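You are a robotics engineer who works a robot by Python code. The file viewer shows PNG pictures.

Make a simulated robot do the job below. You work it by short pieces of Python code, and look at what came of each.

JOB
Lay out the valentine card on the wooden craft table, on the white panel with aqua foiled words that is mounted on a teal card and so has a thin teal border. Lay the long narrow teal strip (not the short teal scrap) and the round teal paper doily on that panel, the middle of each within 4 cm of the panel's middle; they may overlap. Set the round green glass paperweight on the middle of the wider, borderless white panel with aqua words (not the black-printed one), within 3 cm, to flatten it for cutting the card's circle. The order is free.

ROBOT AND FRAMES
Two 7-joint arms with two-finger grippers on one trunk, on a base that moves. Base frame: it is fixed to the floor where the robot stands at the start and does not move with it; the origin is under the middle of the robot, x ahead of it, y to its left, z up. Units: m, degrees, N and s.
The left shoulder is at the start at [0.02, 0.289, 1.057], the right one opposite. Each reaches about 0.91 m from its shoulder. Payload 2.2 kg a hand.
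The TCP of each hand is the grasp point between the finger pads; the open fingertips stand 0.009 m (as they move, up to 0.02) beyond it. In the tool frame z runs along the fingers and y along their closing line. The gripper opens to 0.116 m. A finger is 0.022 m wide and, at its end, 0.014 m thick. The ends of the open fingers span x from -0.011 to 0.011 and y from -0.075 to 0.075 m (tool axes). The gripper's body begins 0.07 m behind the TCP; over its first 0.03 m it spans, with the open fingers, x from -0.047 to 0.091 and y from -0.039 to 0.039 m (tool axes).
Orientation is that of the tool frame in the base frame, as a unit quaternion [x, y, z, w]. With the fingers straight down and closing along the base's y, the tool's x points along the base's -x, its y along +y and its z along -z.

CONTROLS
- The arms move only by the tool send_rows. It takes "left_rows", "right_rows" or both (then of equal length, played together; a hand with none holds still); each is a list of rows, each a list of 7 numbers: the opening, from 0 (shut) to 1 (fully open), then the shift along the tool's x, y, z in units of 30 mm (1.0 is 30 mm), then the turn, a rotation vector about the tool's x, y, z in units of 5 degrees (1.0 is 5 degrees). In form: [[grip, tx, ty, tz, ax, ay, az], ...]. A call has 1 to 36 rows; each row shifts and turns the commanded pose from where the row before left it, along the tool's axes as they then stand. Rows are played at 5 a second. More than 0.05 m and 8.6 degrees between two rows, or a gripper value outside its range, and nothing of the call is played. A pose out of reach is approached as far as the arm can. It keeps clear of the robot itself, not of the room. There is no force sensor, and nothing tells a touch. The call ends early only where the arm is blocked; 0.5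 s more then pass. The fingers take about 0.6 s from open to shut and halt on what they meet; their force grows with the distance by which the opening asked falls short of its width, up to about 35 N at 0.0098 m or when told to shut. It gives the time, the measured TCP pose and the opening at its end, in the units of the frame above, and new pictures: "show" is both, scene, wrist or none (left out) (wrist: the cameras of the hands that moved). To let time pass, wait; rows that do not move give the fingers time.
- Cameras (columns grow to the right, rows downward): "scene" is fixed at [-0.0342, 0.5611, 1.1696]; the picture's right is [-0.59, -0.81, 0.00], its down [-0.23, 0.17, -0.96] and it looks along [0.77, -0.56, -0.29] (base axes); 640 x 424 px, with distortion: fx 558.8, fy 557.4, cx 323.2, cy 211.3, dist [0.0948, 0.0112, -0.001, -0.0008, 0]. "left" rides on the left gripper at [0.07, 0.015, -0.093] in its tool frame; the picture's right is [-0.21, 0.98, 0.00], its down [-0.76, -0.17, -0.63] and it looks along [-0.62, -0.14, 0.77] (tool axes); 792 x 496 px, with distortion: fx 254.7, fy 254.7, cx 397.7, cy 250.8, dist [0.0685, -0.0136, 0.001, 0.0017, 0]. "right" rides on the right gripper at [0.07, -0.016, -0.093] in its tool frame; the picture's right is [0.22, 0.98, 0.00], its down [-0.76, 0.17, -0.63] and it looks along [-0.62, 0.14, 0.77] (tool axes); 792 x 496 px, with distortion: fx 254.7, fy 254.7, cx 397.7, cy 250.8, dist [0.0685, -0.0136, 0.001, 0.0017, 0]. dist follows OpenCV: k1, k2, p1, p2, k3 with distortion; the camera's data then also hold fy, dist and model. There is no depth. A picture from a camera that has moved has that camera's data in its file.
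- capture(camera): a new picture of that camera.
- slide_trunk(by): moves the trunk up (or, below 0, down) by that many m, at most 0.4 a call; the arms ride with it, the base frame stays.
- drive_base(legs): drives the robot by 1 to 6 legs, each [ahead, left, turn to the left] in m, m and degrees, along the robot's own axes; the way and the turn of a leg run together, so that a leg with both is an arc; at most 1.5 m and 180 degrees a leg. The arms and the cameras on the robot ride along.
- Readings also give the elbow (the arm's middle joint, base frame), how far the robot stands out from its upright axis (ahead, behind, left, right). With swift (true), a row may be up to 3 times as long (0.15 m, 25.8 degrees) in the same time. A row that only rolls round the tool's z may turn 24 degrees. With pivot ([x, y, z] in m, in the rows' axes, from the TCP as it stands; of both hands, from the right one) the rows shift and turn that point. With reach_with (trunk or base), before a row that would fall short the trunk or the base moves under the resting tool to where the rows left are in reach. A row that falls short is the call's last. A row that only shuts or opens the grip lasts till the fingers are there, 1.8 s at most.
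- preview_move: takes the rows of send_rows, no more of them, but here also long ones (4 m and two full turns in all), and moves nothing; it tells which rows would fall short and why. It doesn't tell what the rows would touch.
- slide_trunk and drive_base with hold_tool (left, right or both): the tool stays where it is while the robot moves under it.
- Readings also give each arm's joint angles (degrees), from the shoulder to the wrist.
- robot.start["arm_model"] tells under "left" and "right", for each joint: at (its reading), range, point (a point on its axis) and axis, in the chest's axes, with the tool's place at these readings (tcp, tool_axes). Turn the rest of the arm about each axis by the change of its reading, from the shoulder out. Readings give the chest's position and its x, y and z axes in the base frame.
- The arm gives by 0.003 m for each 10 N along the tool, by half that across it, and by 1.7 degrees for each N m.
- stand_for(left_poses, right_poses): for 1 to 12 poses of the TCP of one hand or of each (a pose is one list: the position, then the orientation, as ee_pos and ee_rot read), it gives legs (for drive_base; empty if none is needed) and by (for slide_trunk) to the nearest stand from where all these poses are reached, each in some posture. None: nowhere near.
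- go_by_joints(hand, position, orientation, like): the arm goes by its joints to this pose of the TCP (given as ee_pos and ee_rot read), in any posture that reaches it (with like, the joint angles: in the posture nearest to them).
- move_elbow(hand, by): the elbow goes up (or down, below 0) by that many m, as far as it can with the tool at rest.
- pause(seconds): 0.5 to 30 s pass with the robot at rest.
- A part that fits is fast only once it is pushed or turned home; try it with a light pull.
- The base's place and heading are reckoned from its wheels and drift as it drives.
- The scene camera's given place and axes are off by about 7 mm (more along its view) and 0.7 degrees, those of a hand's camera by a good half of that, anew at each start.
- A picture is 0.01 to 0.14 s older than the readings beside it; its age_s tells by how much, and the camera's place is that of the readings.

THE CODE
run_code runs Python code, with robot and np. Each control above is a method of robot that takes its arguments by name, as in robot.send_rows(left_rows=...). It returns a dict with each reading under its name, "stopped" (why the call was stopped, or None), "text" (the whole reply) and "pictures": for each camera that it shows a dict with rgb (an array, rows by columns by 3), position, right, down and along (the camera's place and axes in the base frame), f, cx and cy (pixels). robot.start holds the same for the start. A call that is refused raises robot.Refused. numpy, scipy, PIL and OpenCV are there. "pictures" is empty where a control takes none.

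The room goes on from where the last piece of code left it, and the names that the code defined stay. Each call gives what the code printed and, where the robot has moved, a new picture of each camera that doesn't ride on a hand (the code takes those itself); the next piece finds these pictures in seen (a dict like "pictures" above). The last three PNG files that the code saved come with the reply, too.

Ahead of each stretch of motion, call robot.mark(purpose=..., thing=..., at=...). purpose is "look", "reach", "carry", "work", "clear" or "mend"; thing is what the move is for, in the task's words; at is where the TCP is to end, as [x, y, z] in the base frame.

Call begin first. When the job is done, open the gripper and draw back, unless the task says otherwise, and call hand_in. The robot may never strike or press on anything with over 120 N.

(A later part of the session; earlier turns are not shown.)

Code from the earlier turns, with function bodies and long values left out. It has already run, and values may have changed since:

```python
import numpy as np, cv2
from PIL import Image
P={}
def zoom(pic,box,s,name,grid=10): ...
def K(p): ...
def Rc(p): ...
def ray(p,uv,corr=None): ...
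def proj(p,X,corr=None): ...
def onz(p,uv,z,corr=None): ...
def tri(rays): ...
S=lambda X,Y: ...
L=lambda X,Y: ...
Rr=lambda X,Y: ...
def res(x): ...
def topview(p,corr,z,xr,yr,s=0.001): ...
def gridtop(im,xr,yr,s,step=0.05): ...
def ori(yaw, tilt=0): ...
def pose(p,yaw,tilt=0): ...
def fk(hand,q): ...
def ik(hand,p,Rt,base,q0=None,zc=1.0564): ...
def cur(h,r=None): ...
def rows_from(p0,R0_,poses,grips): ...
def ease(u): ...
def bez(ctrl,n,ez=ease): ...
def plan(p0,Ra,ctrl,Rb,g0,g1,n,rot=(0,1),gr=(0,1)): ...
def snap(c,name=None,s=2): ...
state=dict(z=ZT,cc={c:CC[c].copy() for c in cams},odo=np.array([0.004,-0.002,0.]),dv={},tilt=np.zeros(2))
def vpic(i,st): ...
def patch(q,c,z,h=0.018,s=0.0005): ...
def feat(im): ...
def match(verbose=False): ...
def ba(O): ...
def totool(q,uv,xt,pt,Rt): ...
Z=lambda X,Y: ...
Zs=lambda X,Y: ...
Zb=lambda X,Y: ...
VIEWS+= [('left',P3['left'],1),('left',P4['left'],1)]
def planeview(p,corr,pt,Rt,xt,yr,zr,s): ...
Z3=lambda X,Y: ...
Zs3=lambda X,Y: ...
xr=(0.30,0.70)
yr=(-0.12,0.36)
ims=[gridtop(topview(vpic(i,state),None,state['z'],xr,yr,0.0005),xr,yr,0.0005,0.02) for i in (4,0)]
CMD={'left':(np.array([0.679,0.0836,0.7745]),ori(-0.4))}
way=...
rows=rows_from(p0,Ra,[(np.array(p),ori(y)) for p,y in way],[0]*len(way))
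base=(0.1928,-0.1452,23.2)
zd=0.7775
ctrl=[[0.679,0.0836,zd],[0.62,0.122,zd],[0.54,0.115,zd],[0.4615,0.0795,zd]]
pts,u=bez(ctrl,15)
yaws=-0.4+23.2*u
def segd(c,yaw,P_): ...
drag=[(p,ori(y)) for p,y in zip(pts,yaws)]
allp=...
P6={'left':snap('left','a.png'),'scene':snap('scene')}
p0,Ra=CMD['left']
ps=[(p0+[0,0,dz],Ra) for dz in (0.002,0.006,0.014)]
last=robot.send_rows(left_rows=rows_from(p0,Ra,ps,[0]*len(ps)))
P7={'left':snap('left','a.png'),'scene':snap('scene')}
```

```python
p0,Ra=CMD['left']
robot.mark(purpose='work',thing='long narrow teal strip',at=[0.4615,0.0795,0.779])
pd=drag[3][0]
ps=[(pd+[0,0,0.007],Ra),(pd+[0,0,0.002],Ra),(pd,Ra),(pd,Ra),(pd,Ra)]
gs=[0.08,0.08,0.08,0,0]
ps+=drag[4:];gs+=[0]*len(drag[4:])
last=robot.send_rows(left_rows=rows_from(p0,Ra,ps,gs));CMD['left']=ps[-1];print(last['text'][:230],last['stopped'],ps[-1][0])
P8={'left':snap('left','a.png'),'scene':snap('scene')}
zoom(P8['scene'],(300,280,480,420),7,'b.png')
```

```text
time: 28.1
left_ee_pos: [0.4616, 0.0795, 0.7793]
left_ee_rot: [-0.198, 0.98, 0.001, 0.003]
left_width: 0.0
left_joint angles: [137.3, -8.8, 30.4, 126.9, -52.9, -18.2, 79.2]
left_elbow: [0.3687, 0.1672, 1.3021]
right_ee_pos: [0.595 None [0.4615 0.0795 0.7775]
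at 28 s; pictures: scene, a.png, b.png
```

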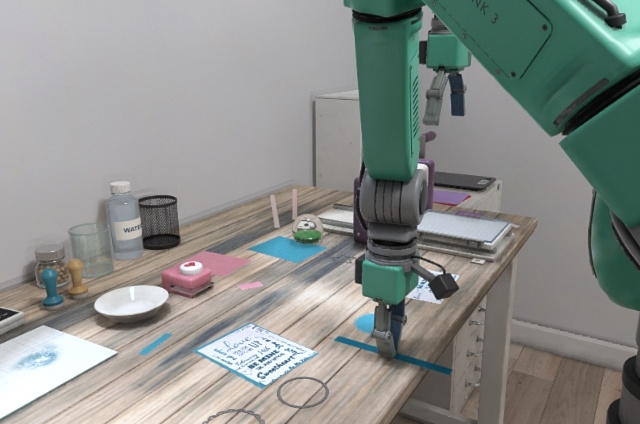

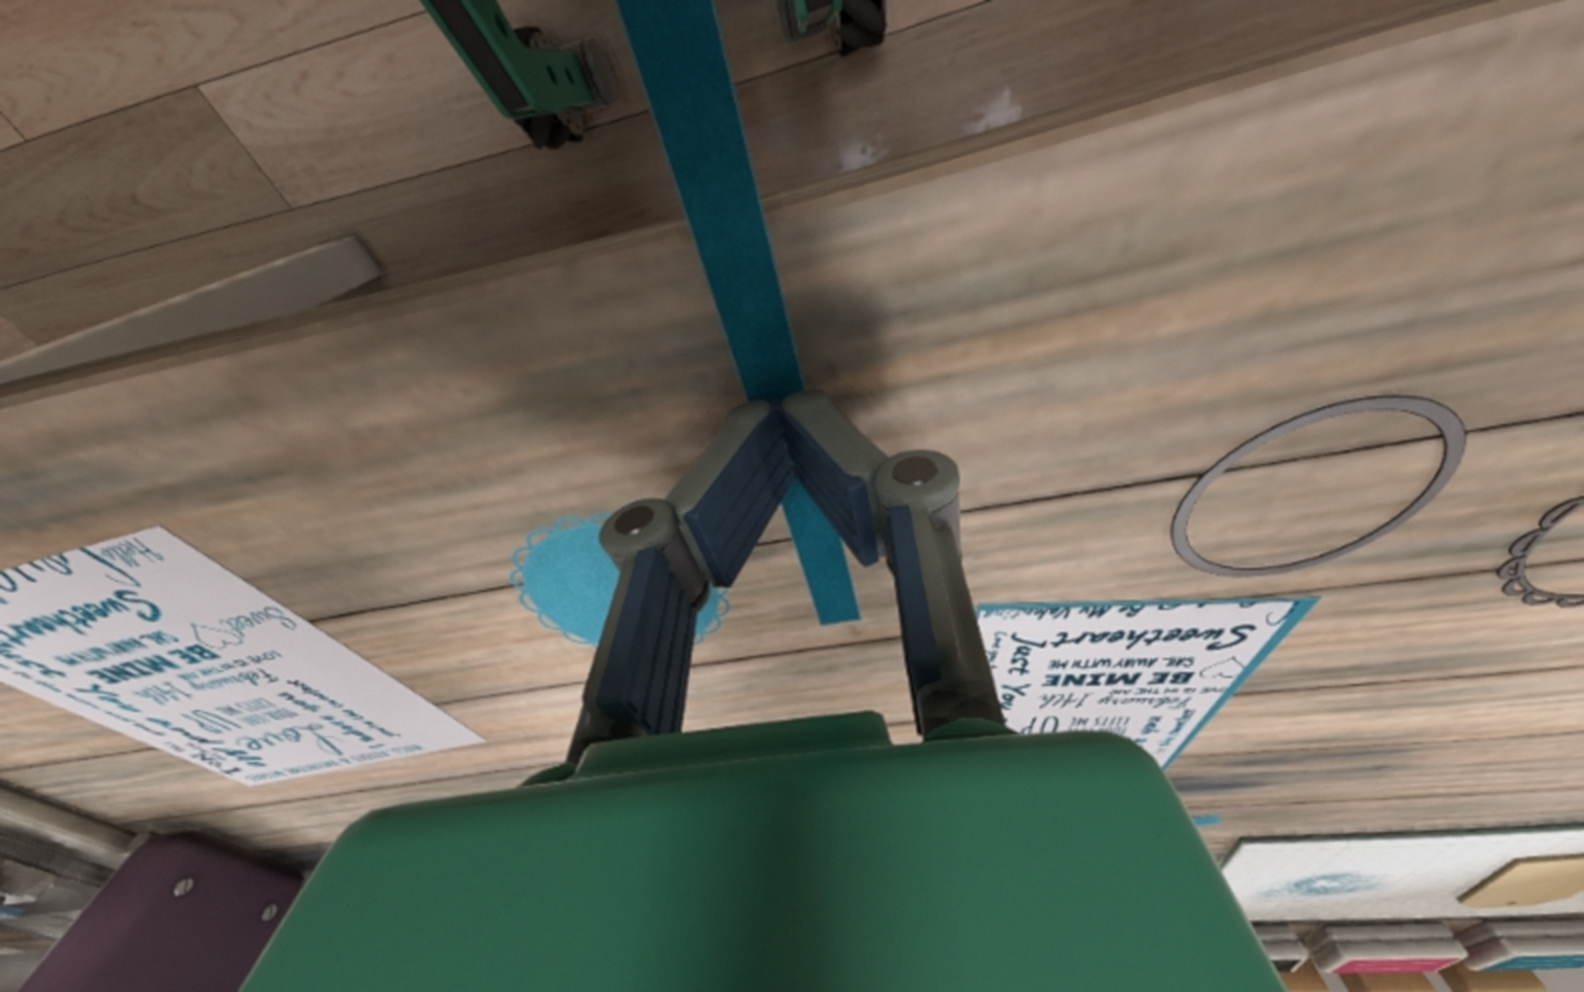

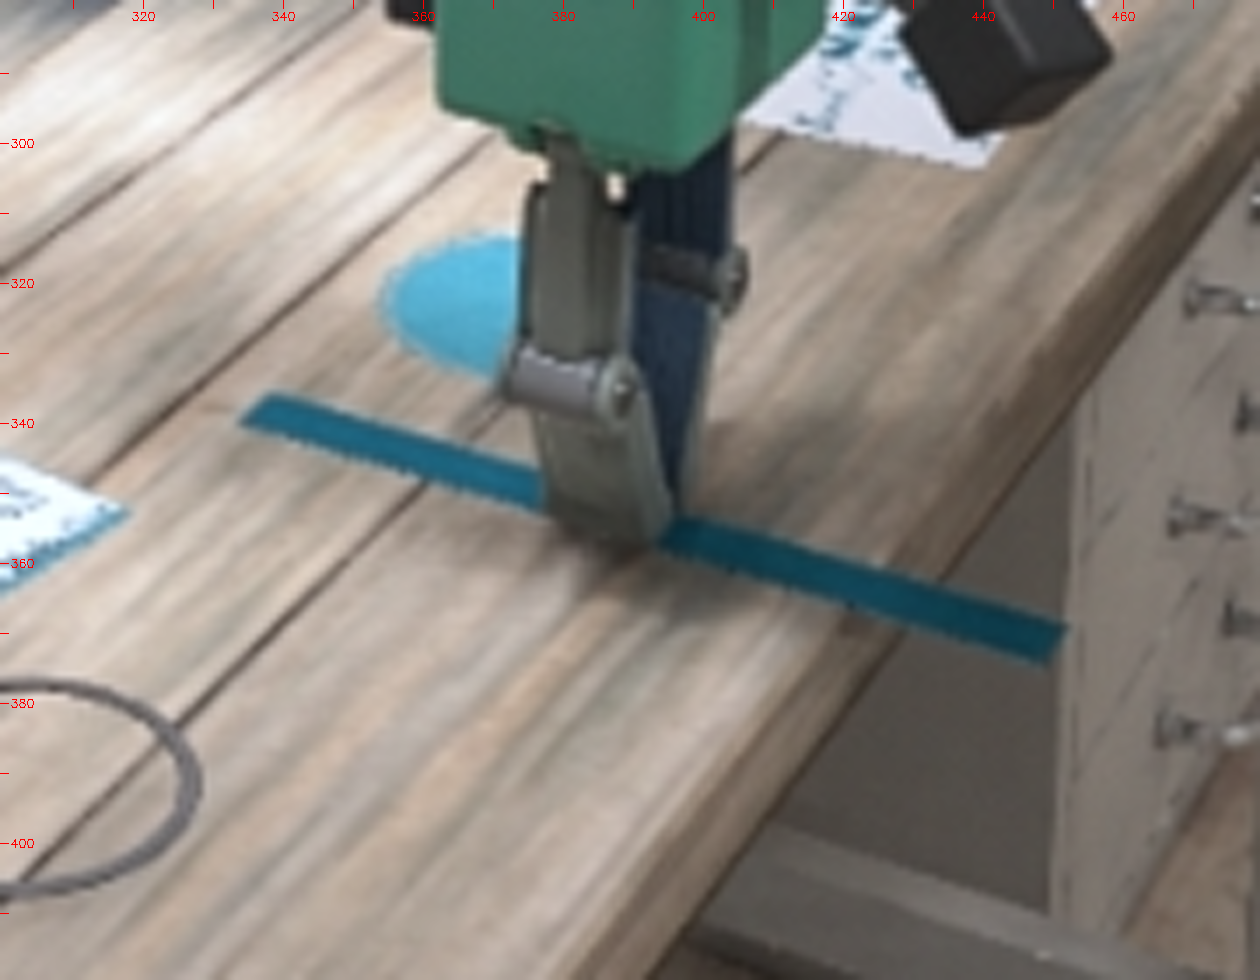

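```python
def handpic(p,hand,pose=None):
    # picture with camera pose from the TCP pose and the fitted mount
    pt,Rt=p['tcp'][hand] if pose is None else pose
    return pt,Rt
# nominal mounts
def mount(hand):
    p=P[hand];pt,Rt=cur(hand,robot.start)
    return Rt.inv().apply(p['position']-pt),Rt.inv().as_matrix()@Rc(p)
for h in ('left','right'): print(mount(h))
VIEWS+=[('left',P8['left'],1)]
q=vpic(len(VIEWS)-1,state)
xr=(0.36,0.60);yr=(-0.05,0.2)
Image.fromarray(gridtop(topview(q,None,state['z'],xr,yr,0.00025),xr,yr,0.00025,0.02)).save('a.png')
qs=vpic(0,state)
Zs8=lambda X,Y:(300+X/7-.5,280+Y/7-.5)
E=[onz(qs,Zs8(*uv),state['z']) for uv in [(1070,625),(1045,667),(270,391),(236,424)]]
print(np.round(E,4));near=(E[0]+E[1])/2;far=(E[2]+E[3])/2;print(near,far,np.linalg.norm(far-near),np.degrees(np.arctan2(*(far-near)[1::-1])))
pt,Rt=cur('left')
for uv in [(680/2,215/2),(762/2,198/2),(620/2,2/2),(714/2,2/2),(747/2,395/2),(803/2,385/2),(820/2,624/2),(860/2,619/2)]:
    X=onz(q,uv,state['z']);print(X.round(4),Rt.inv().apply(X-pt).round(4))
print('tips',Rt.inv().apply(onz(q,(777/2,403/2),state['z']+0.0015)-pt))
```

```text
(array([ 0.07055894,  0.01565067, -0.09509039]), array([[-0.21671569, -0.75516225, -0.61867947],
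       [ 0.97622957, -0.16970595, -0.13481737],
       [-0.0031846 , -0.63319023,  0.77398966]]))
(array([ 0.06887065, -0.0134    , -0.09252526]), array([[ 2.12851948e-01, -7.55123744e-01, -6.20066270e-01],
       [ 9.77084234e-01,  1.64063985e-01,  1.35607556e-01],
       [-6.69941895e-04, -6.34721309e-01,  7.72740844e-01]]))
[[0.3877 0.0395 0.759 ]
 [0.3812 0.0539 0.759 ]
 [0.5448 0.1055 0.759 ]
 [0.5383 0.1194 0.759 ]]
[0.38440985 0.0466897  0.75899032] [0.54153211 0.11246749 0.75899032] 0.17033532408154192 22.716177080060486
[0.4196 0.0514 0.759 ] [ 0.0497 -0.0096  0.02  ]
[0.4139 0.067  0.759 ] [0.0489 0.0069 0.02  ]
[0.3922 0.0417 0.759 ] [ 0.0787 -0.0079  0.0198]
[0.3895 0.0562 0.759 ] [0.0756 0.0065 0.0198]
[0.4561 0.0687 0.759 ] [ 0.0094 -0.0079  0.0202]
[0.451  0.0819 0.759 ] [0.0089 0.0063 0.0203]
[0.5436 0.1053 0.759 ] [-0.0855 -0.0081  0.0208]
[0.5382 0.1189 0.759 ] [-0.0858  0.0065  0.0209]
tips [ 0.00637309 -0.00087273  0.01876937]
at 28 s; pictures: a.png
```

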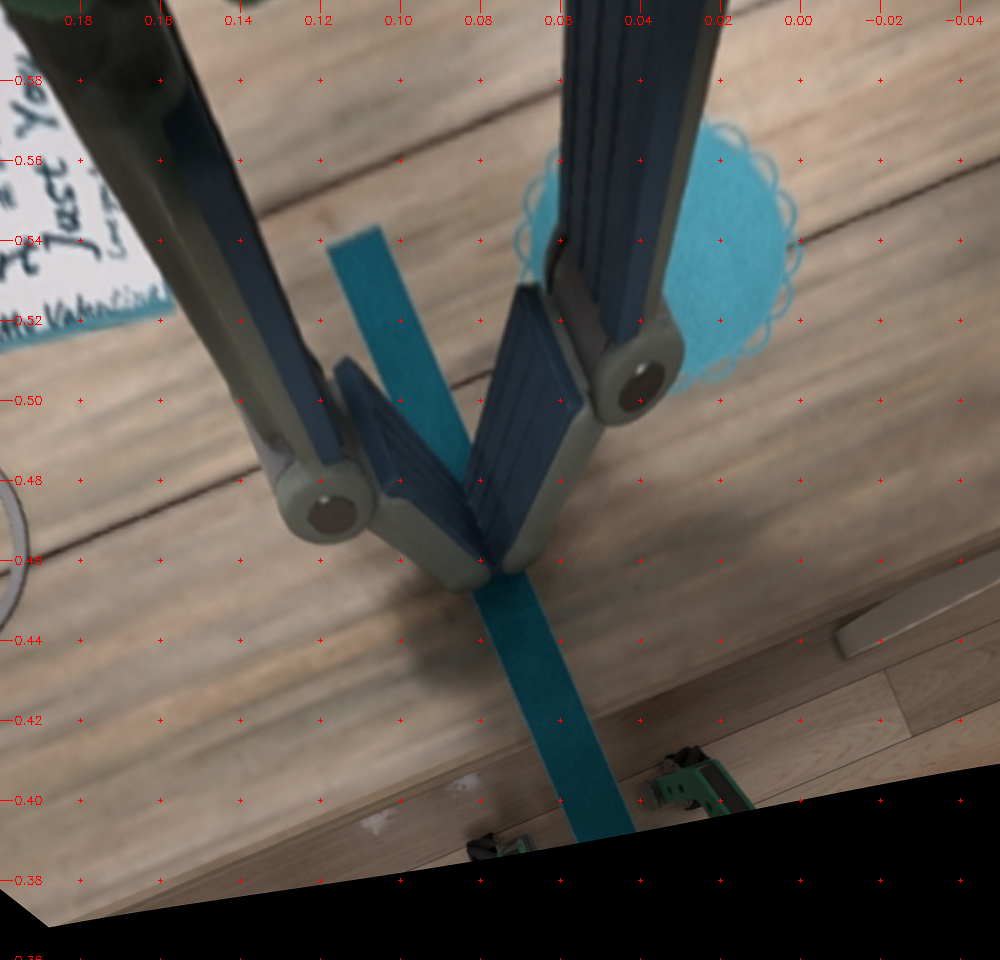

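```python
p0,Ra=CMD['left']
n=np.array([np.cos(np.radians(22.8)),np.sin(np.radians(22.8)),0])
G=p0-0.070*n;G[2]=0.7745
robot.mark(purpose='reach',thing='long narrow teal strip',at=list(map(float,G)))
def at(s,z): p=p0-s*n;p[2]=z;return (p,Ra)
ps=[at(0,0.784),at(0.006,0.791),at(0.028,0.793),at(0.053,0.792),at(0.067,0.787),at(0.070,0.780),at(0.070,0.7745)]
gs=[0,0.15,0.26,0.26,0.26,0.26,0.26]
last=robot.send_rows(left_rows=rows_from(p0,Ra,ps,gs));CMD['left']=ps[-1];print(last['text'][:230],last['stopped'],ps[-1][0])
P9={'left':snap('left','a.png'),'scene':snap('scene')}
zoom(P9['scene'],(320,290,500,420),7,'b.png')
```

```text
time: 30.4
left_ee_pos: [0.3967, 0.0541, 0.7729]
left_ee_rot: [-0.197, 0.98, 0.002, 0.001]
left_width: 0.0289
left_joint angles: [135.5, -7.2, 37.4, 137.5, -85.9, -21.1, 117.5]
left_elbow: [0.3712, 0.1781, 1.2969]
right_ee_pos: [0 None [0.39696958 0.05237391 0.7745    ]
at 30 s; pictures: scene, a.png, b.png
```

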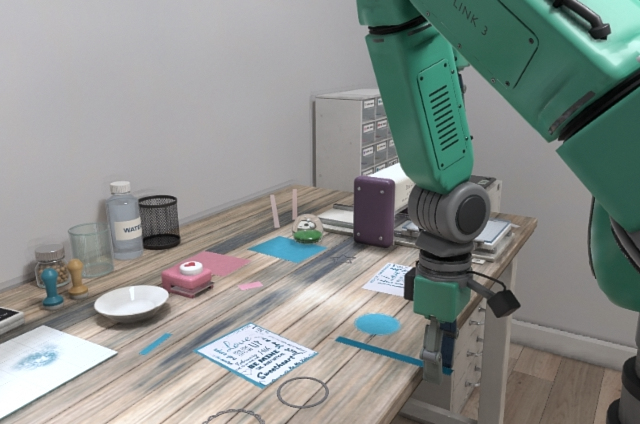

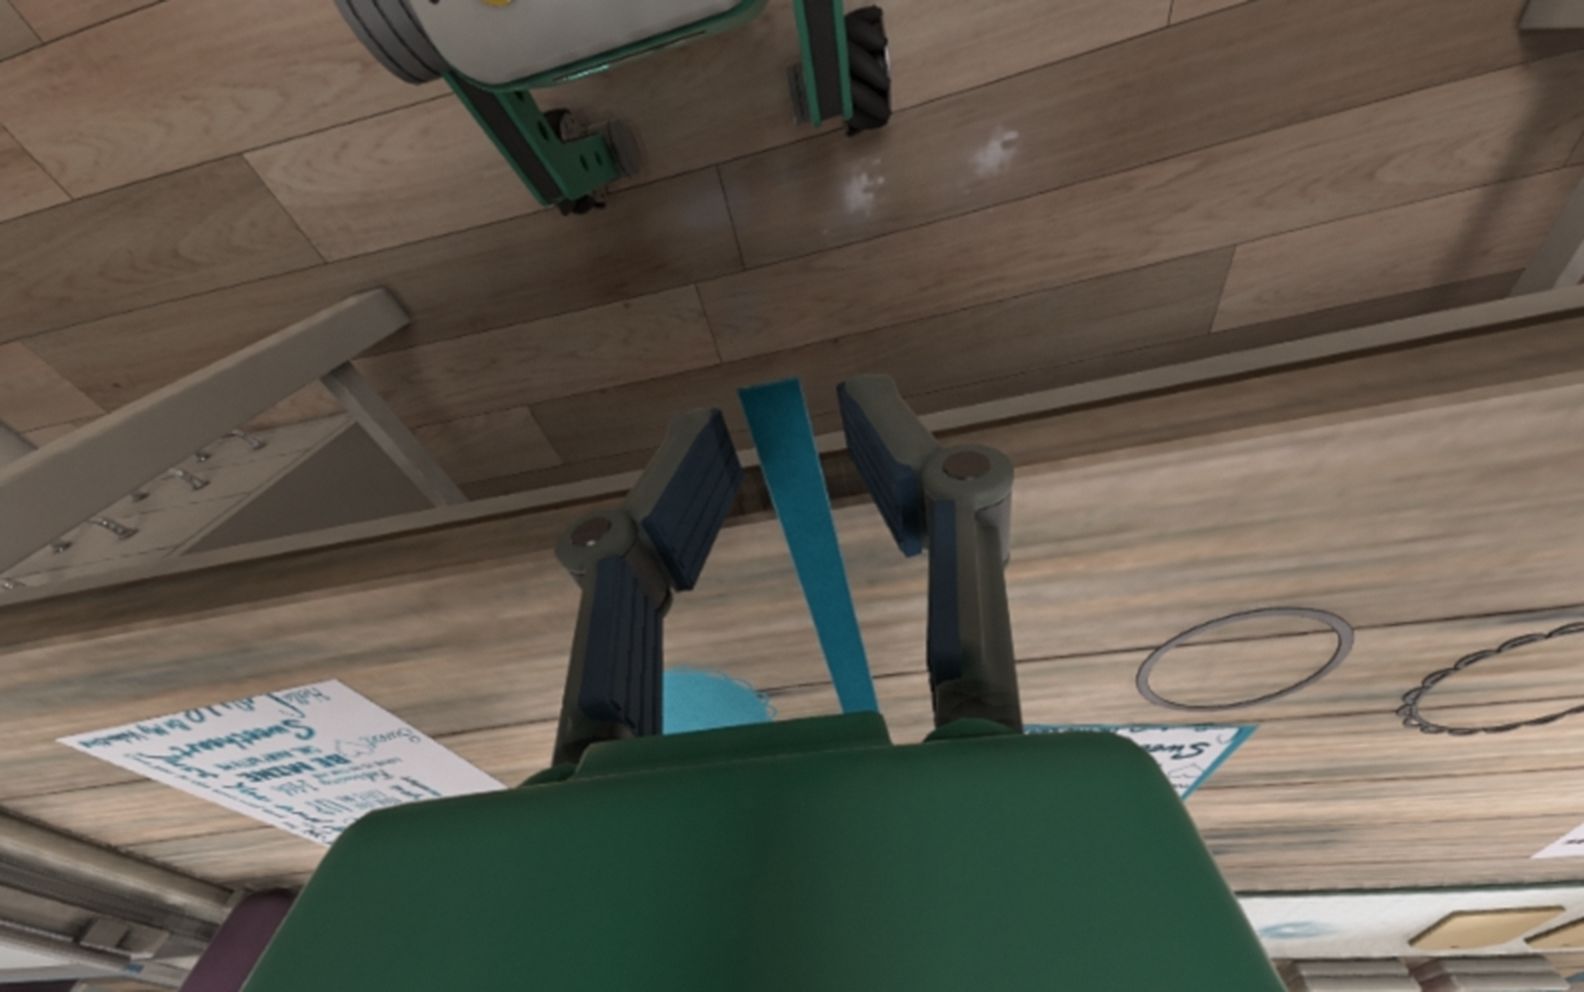

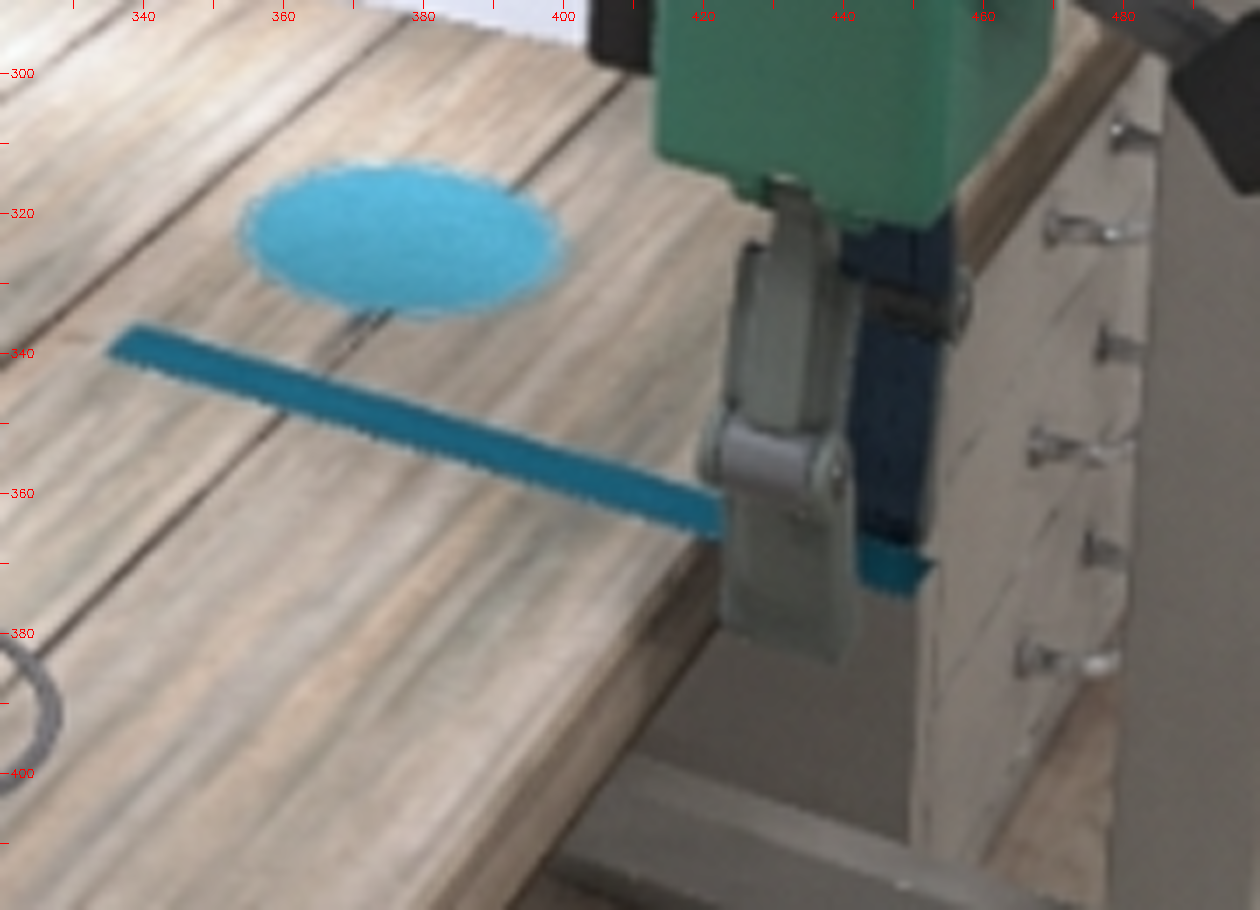

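```python
last=robot.send_rows(left_rows=[[0.17,0,0,0,0,0,0],[0.11,0,0,0,0,0,0],[0.065,0,0,0,0,0,0]]);print(last['text'][:200])
P10={'left':snap('left'),'scene':snap('scene')}
zoom(P10['left'],(280,150,520,370),5,'a.png')
zoom(P10['scene'],(320,290,500,420),7,'b.png')
```

```text
time: 32.3
left_ee_pos: [0.3969, 0.0537, 0.7724]
left_ee_rot: [-0.197, 0.98, 0.001, 0.0]
left_width: 0.0071
left_joint angles: [135.4, -7.1, 37.3, 137.3, -85.7, -21.0, 117.1]
left_elbow: [0.3727, 0.17
at 32 s; pictures: scene, a.png, b.png
```

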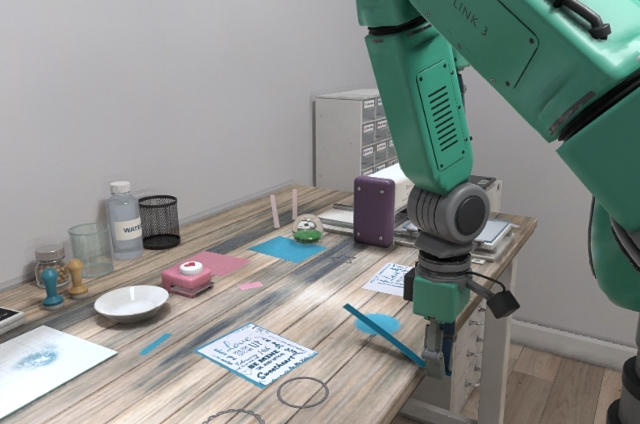

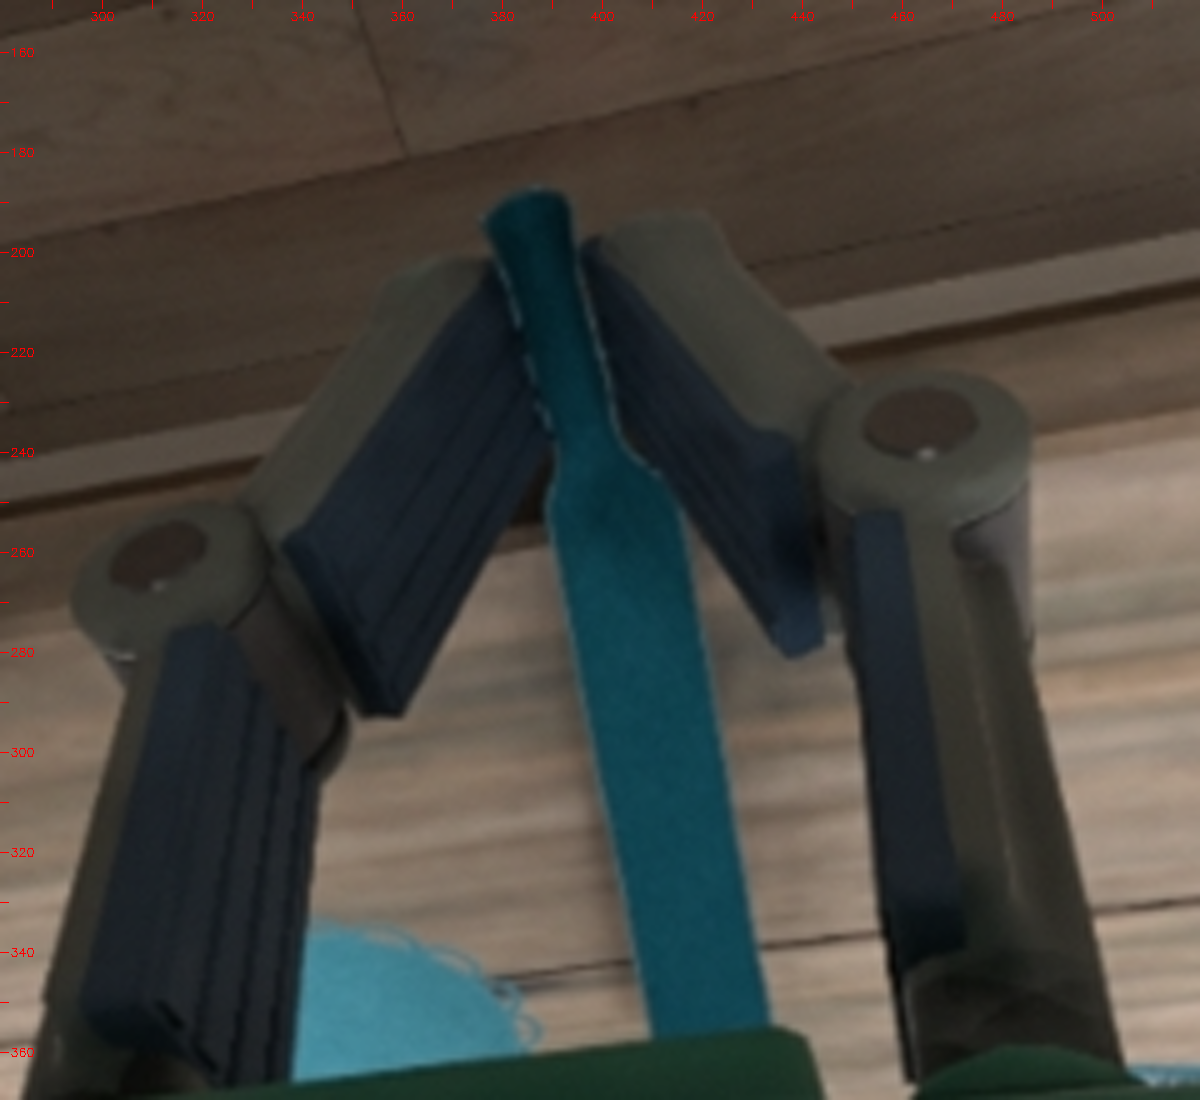

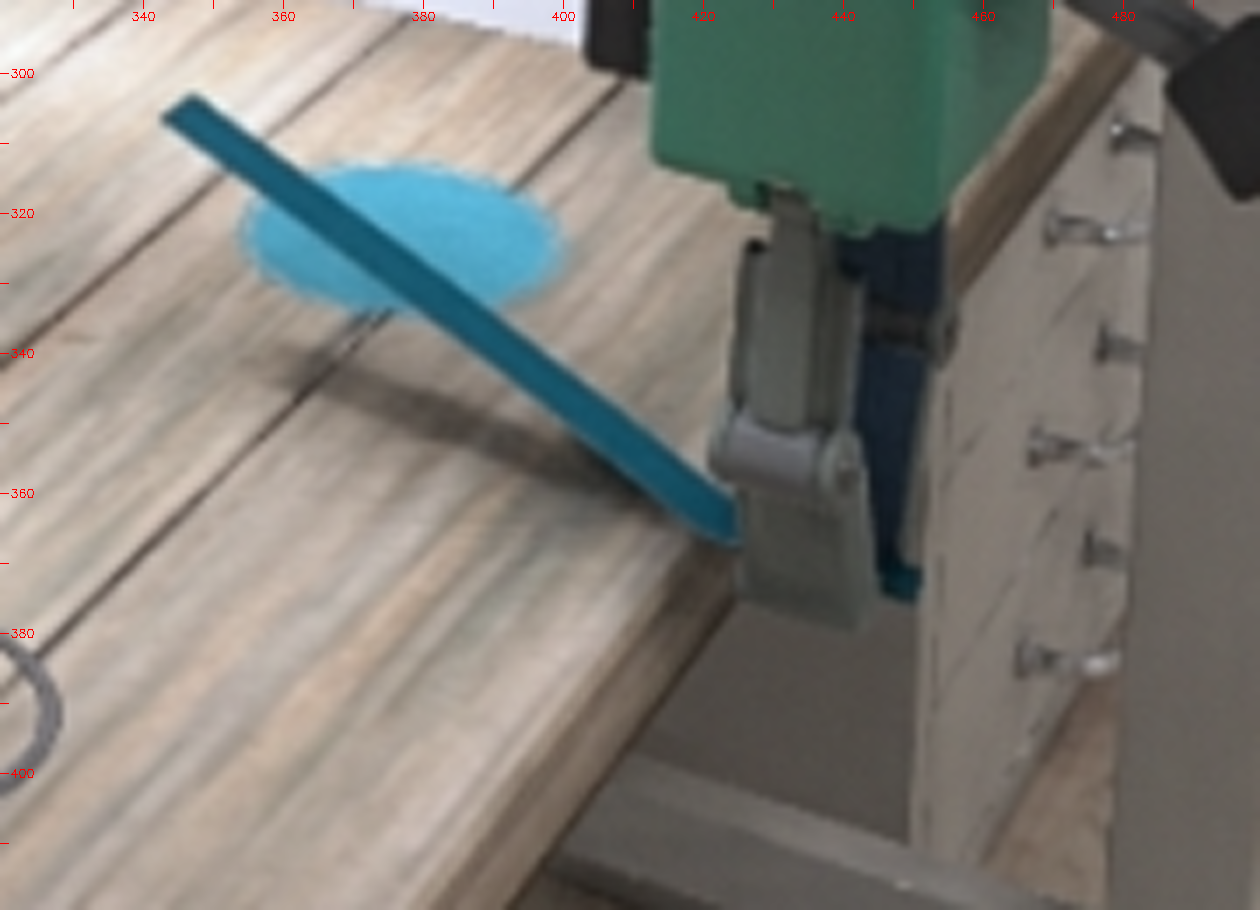

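```python
p0,Ra=CMD['left']
cA=np.array([0.5795,0.2233]);yawS=50.3
dS=np.array([np.cos(np.radians(yawS)),np.sin(np.radians(yawS))])
TS=np.r_[cA-0.070*dS,0.783]
robot.mark(purpose='carry',thing='long narrow teal strip',at=list(map(float,TS)))
hov=TS+[0,0,0.037]
ps,gs=plan(p0,Ra,[p0+[0,0,0.075],[0.46,0.11,0.84],hov],ori(yawS),0.065,0.065,13,rot=(0.15,0.95))
rows=rows_from(p0,Ra,ps,gs)
print(np.round([p for p,_ in ps],3))
pv=robot.preview_move(left_rows=rows)['text'];print(pv)
if 'every row' in pv:
    last=robot.send_rows(left_rows=rows);CMD['left']=ps[-1];print(last['text'][:230],last['stopped'],ps[-1][0])
    P11={'left':snap('left','a.png'),'scene':snap('scene')}
    zoom(P11['scene'],(170,250,410,410),6,'b.png')
```

```text
[[0.397 0.053 0.785]
 [0.4   0.055 0.798]
 [0.405 0.06  0.812]
 [0.415 0.069 0.824]
 [0.429 0.081 0.831]
 [0.444 0.094 0.834]
 [0.46  0.108 0.834]
 [0.476 0.121 0.833]
 [0.491 0.134 0.83 ]
 [0.504 0.145 0.828]
 [0.517 0.155 0.825]
 [0.527 0.163 0.822]
 [0.535 0.169 0.82 ]]
every row is in reach
time: 35.9
left_ee_pos: [0.5351, 0.1701, 0.8193]
left_ee_rot: [-0.422, 0.906, -0.001, 0.002]
left_width: 0.0071
left_joint angles: [130.4, 13.8, 34.9, 114.2, -58.5, -41.2, 92.7]
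left_elbow: [0.3372, 0.3074, 1.2644]
right_ee_pos: [ None [0.53478625 0.16944203 0.82      ]
at 36 s; pictures: scene, a.png, b.png
```

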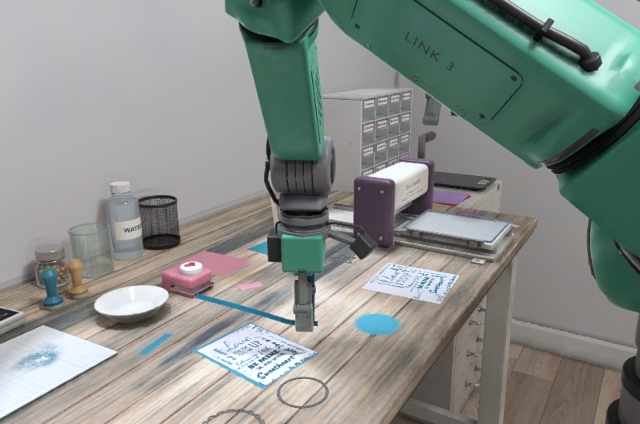

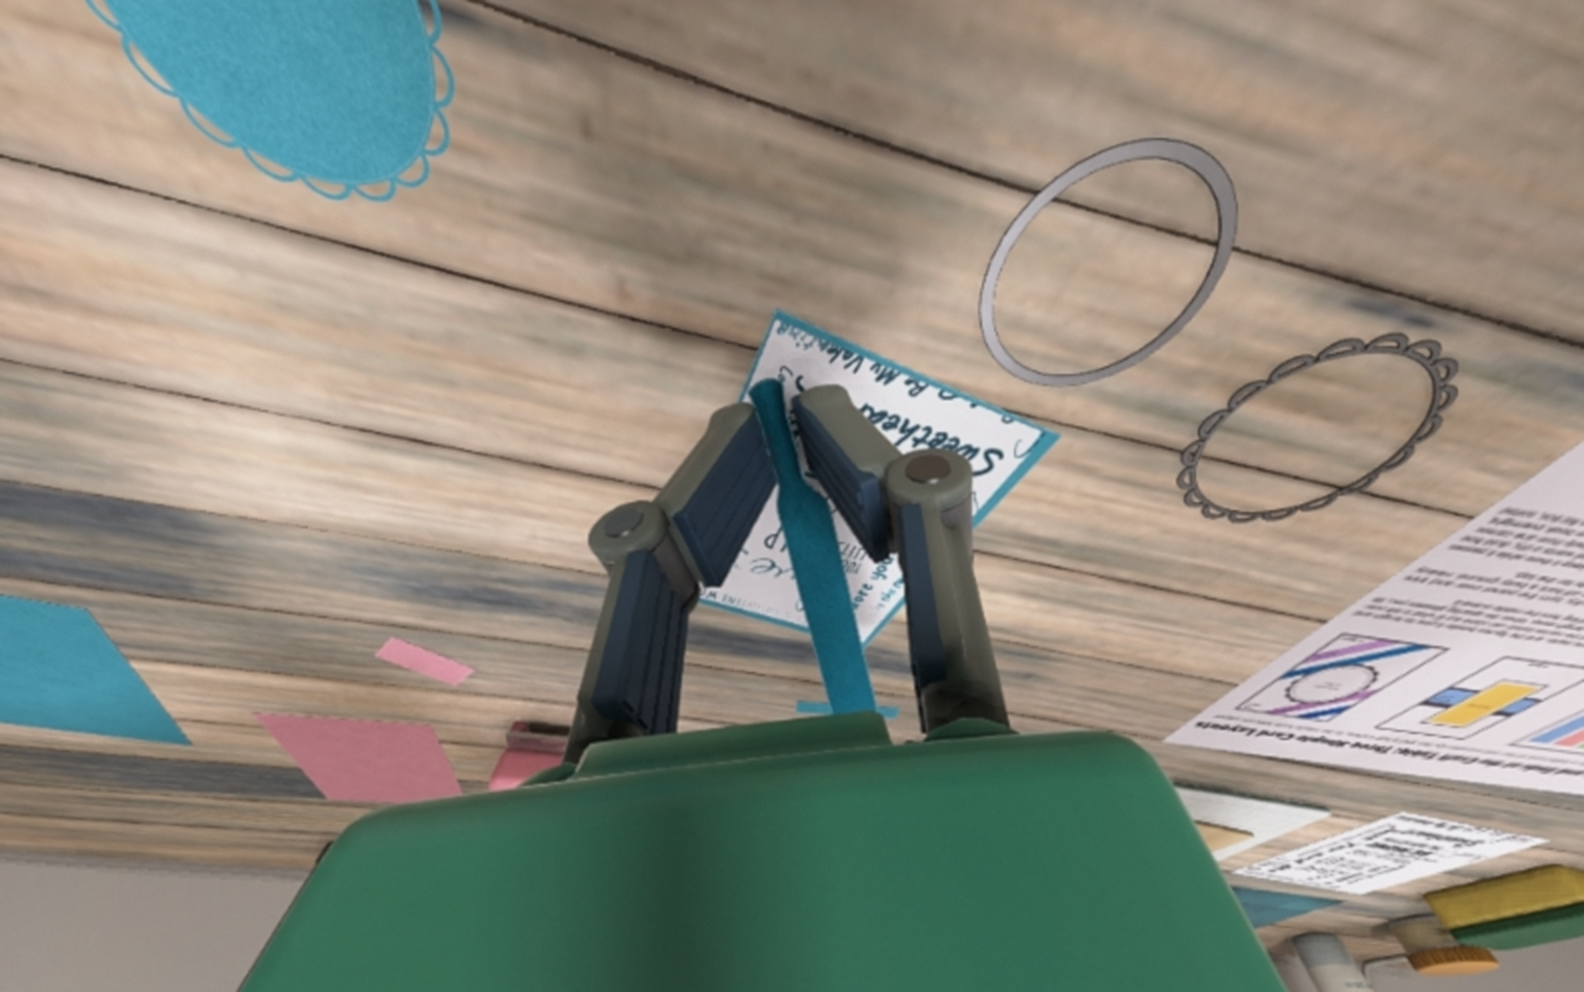

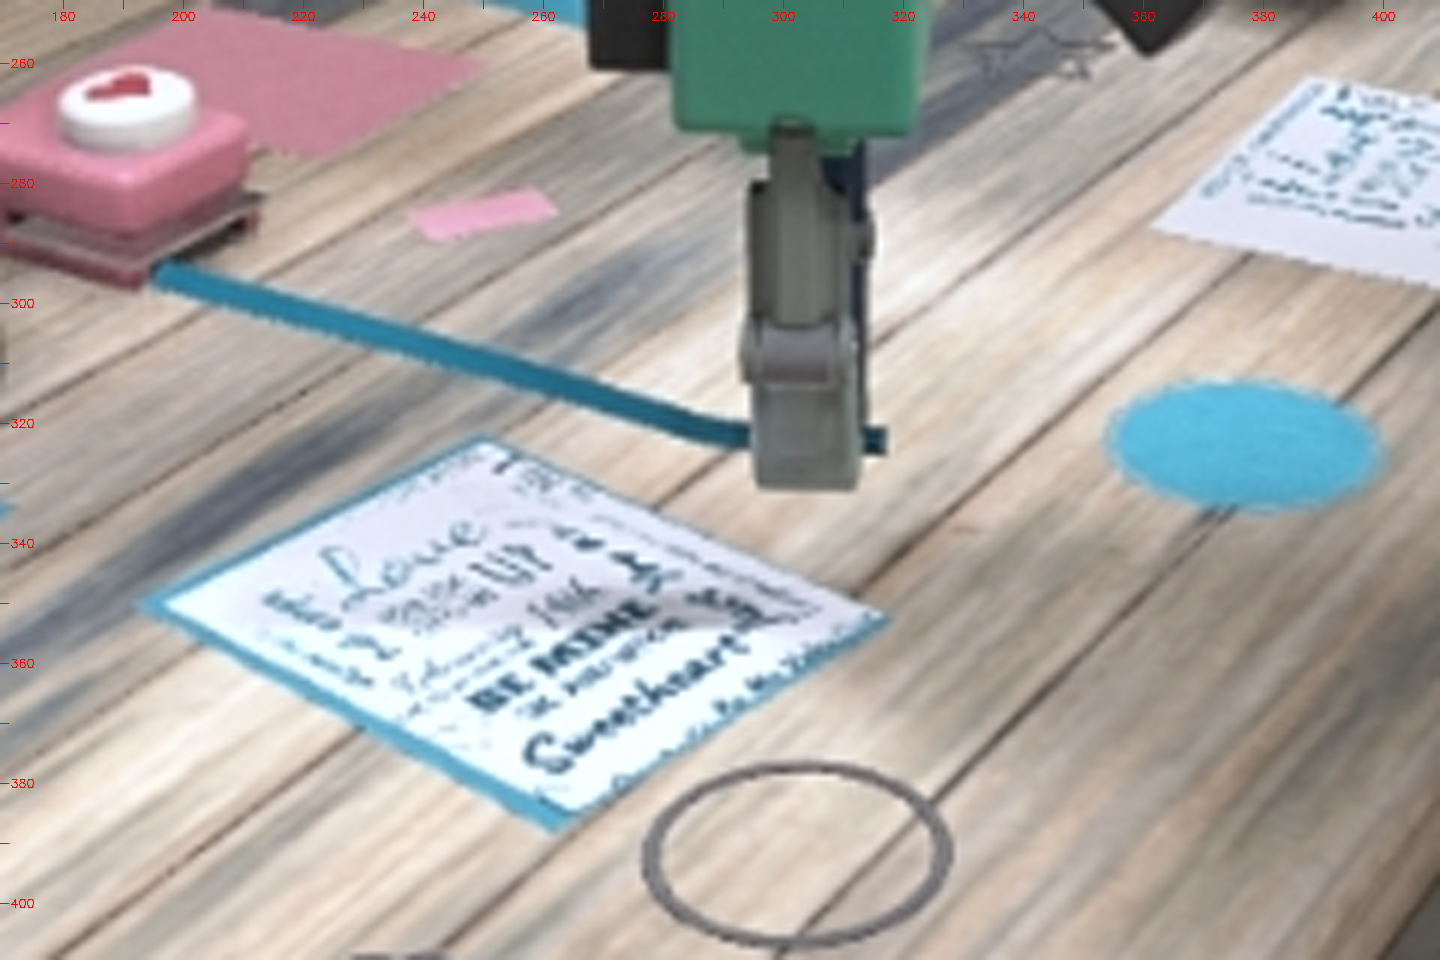

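```python
p0,Ra=CMD['left']
ps=[(np.r_[TS[:2],z],Ra) for z in (0.808,0.795,0.787,0.7835)]
last=robot.send_rows(left_rows=rows_from(p0,Ra,ps,[0.065]*4));CMD['left']=ps[-1];print(last['text'][:130],last['stopped'],ps[-1][0])
robot.mark(purpose='clear',thing='long narrow teal strip',at=[float(TS[0]),float(TS[1]),0.81])
last=robot.send_rows(left_rows=[[g,0,0,0,0,0,0] for g in (0.095,0.125,0.16,0.22)]);print(last['text'][:130],last['stopped'])
P12={'left':snap('left','a.png'),'scene':snap('scene')}
zoom(P12['scene'],(170,250,410,410),6,'b.png')
```

```text
time: 37.2
left_ee_pos: [0.535, 0.17, 0.7813]
left_ee_rot: [-0.422, 0.906, -0.001, 0.001]
left_width: 0.0071
left_joint angles: [1 None [0.53478625 0.16944203 0.7835    ]
time: 38.7
left_ee_pos: [0.5348, 0.17, 0.7818]
left_ee_rot: [-0.422, 0.907, 0.0, -0.001]
left_width: 0.0237
left_joint angles: [12 None
at 39 s; pictures: scene, a.png, b.png
```

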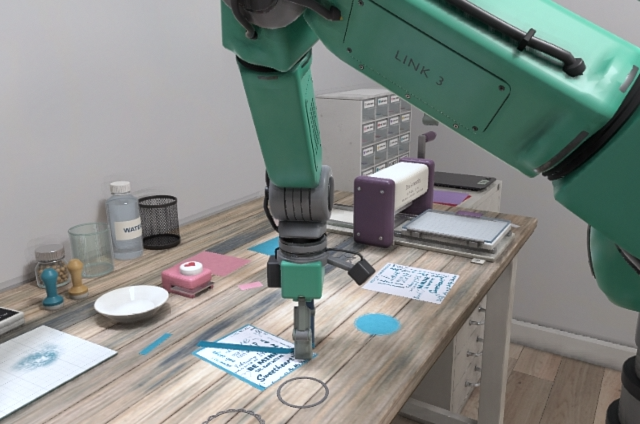

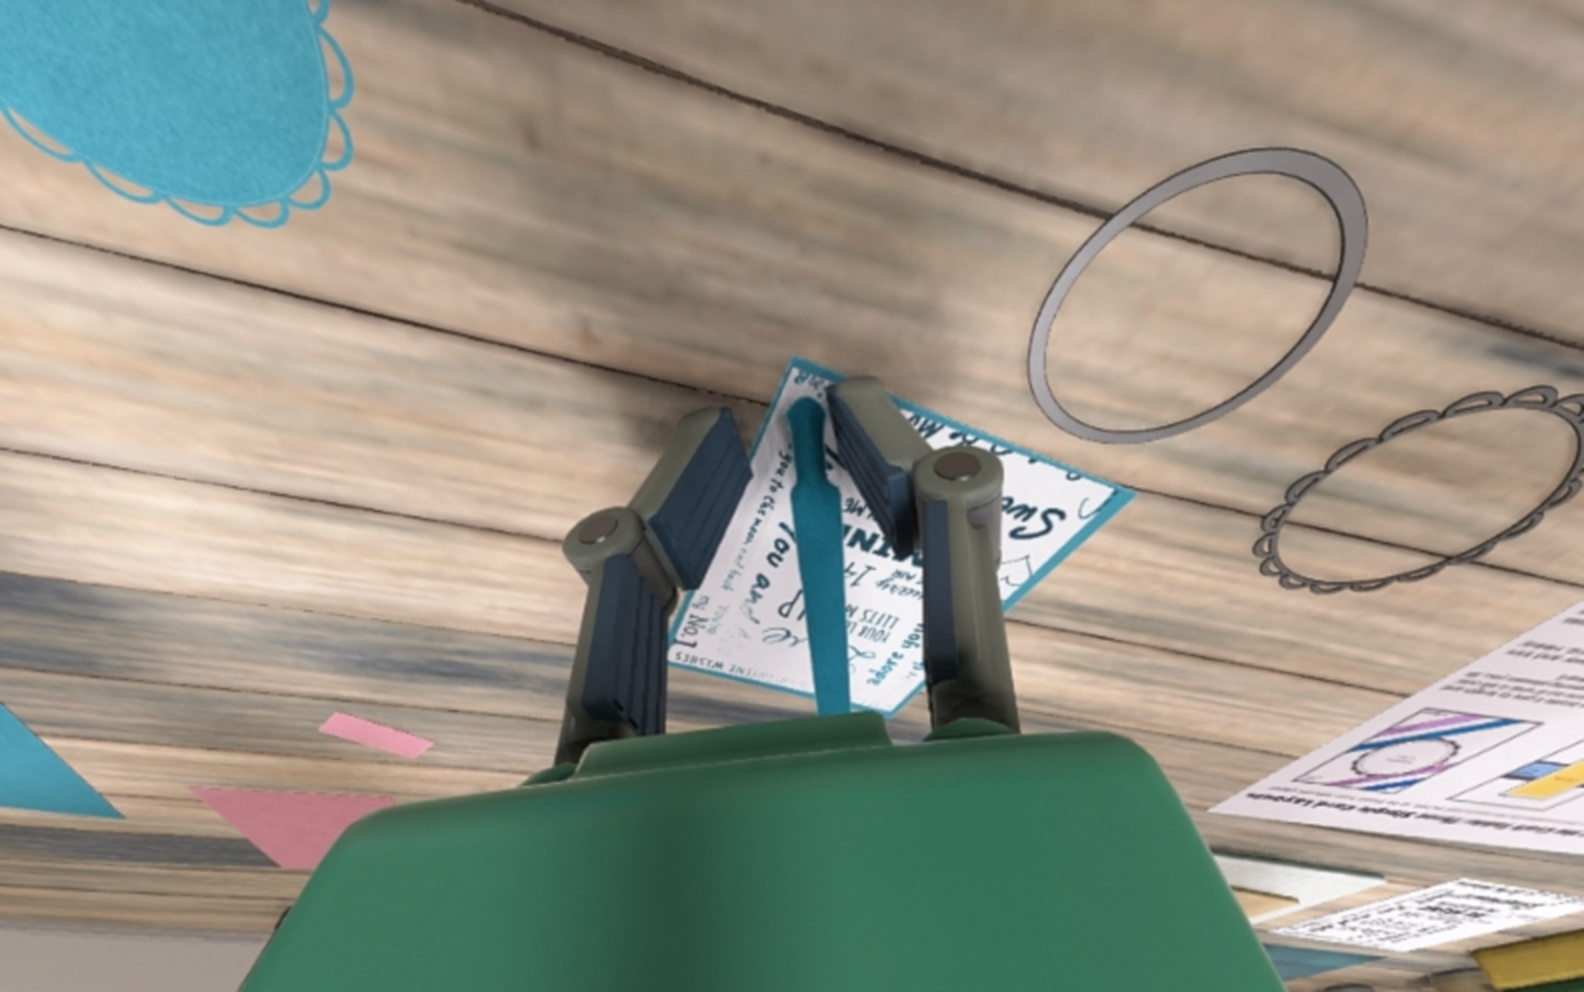

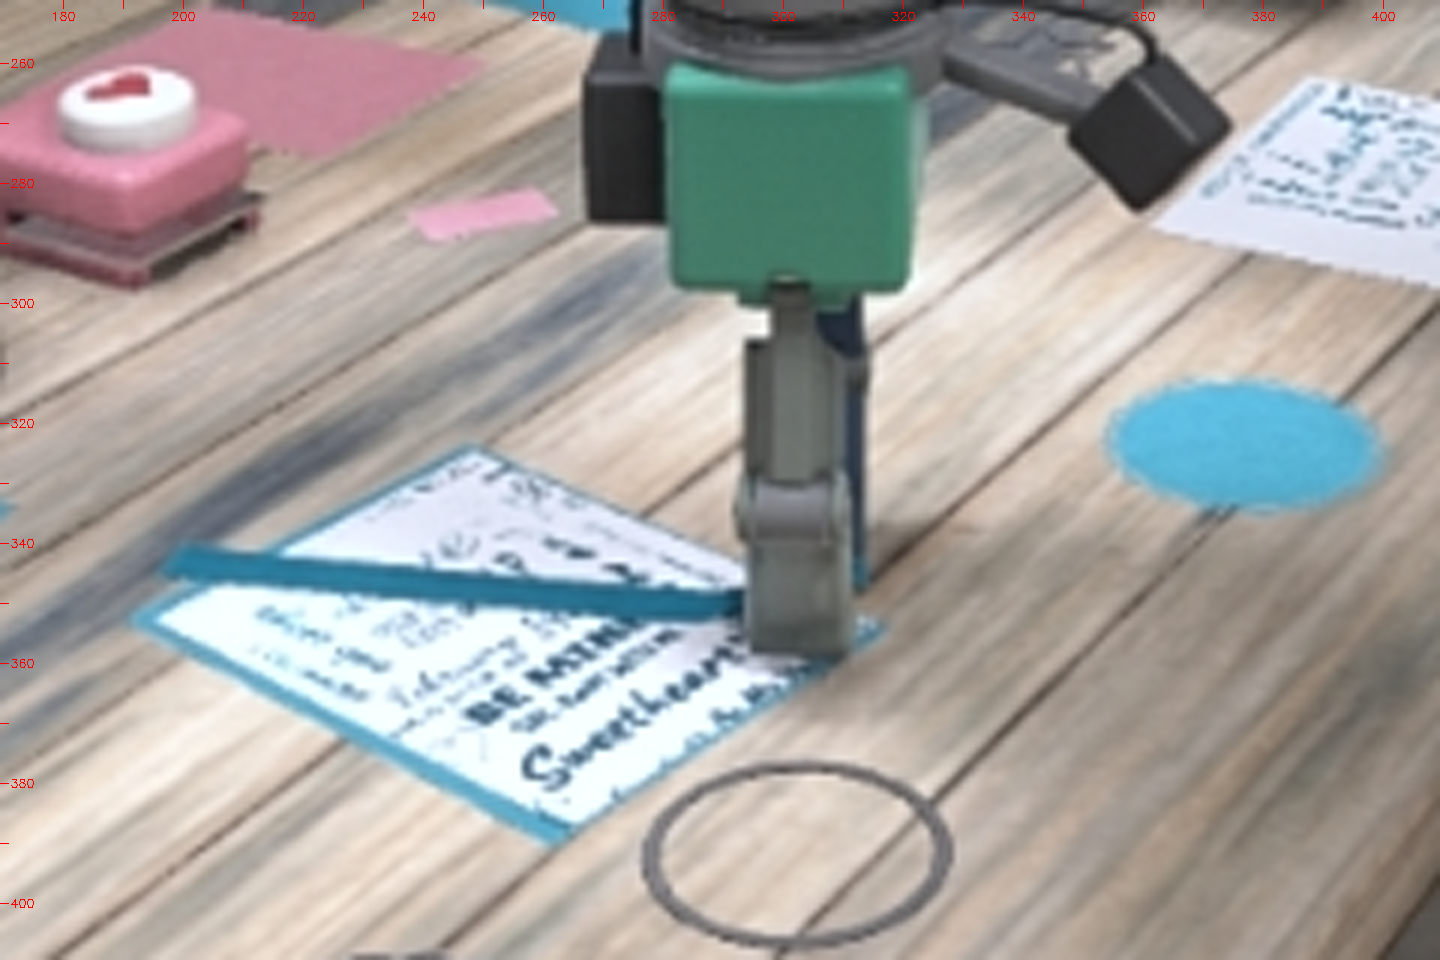

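```python
p0,Ra=CMD['left']
ps=[(p0+[0,0,0.008],Ra),(p0+[0,0,0.022],Ra)]
last=robot.send_rows(left_rows=rows_from(p0,Ra,ps,[0.22]*2));CMD['left']=ps[-1]
p0,Ra=CMD['left']
D=np.array([0.537,0.035])
robot.mark(purpose='reach',thing='round teal paper doily',at=[0.537,0.035,0.779])
ps,gs=plan(p0,Ra,[p0+[0,-0.01,0.03],[D[0],D[1]+0.01,0.835],[D[0],D[1],0.803]],ori(22.8),0.22,0.70,8,rot=(0.05,0.9),gr=(0.15,0.8))
rows=rows_from(p0,Ra,ps,gs)
pv=robot.preview_move(left_rows=rows)['text'];print(pv)
if 'every row' in pv:
    last=robot.send_rows(left_rows=rows);CMD['left']=ps[-1];print(last['text'][:230],last['stopped'],ps[-1][0])
    P13={'left':snap('left','a.png'),'scene':snap('scene')}
    zoom(P13['scene'],(170,250,410,410),6,'b.png')
```

```text
every row is in reach
time: 42.2
left_ee_pos: [0.5385, 0.0368, 0.8025]
left_ee_rot: [-0.195, 0.981, 0.0, 0.001]
left_width: 0.0797
left_joint angles: [125.4, -0.1, 46.3, 111.3, -60.7, -42.4, 82.9]
left_elbow: [0.3943, 0.2302, 1.2489]
right_ee_pos: [0.5 None [0.537 0.035 0.803]
at 42 s; pictures: scene, a.png, b.png
```

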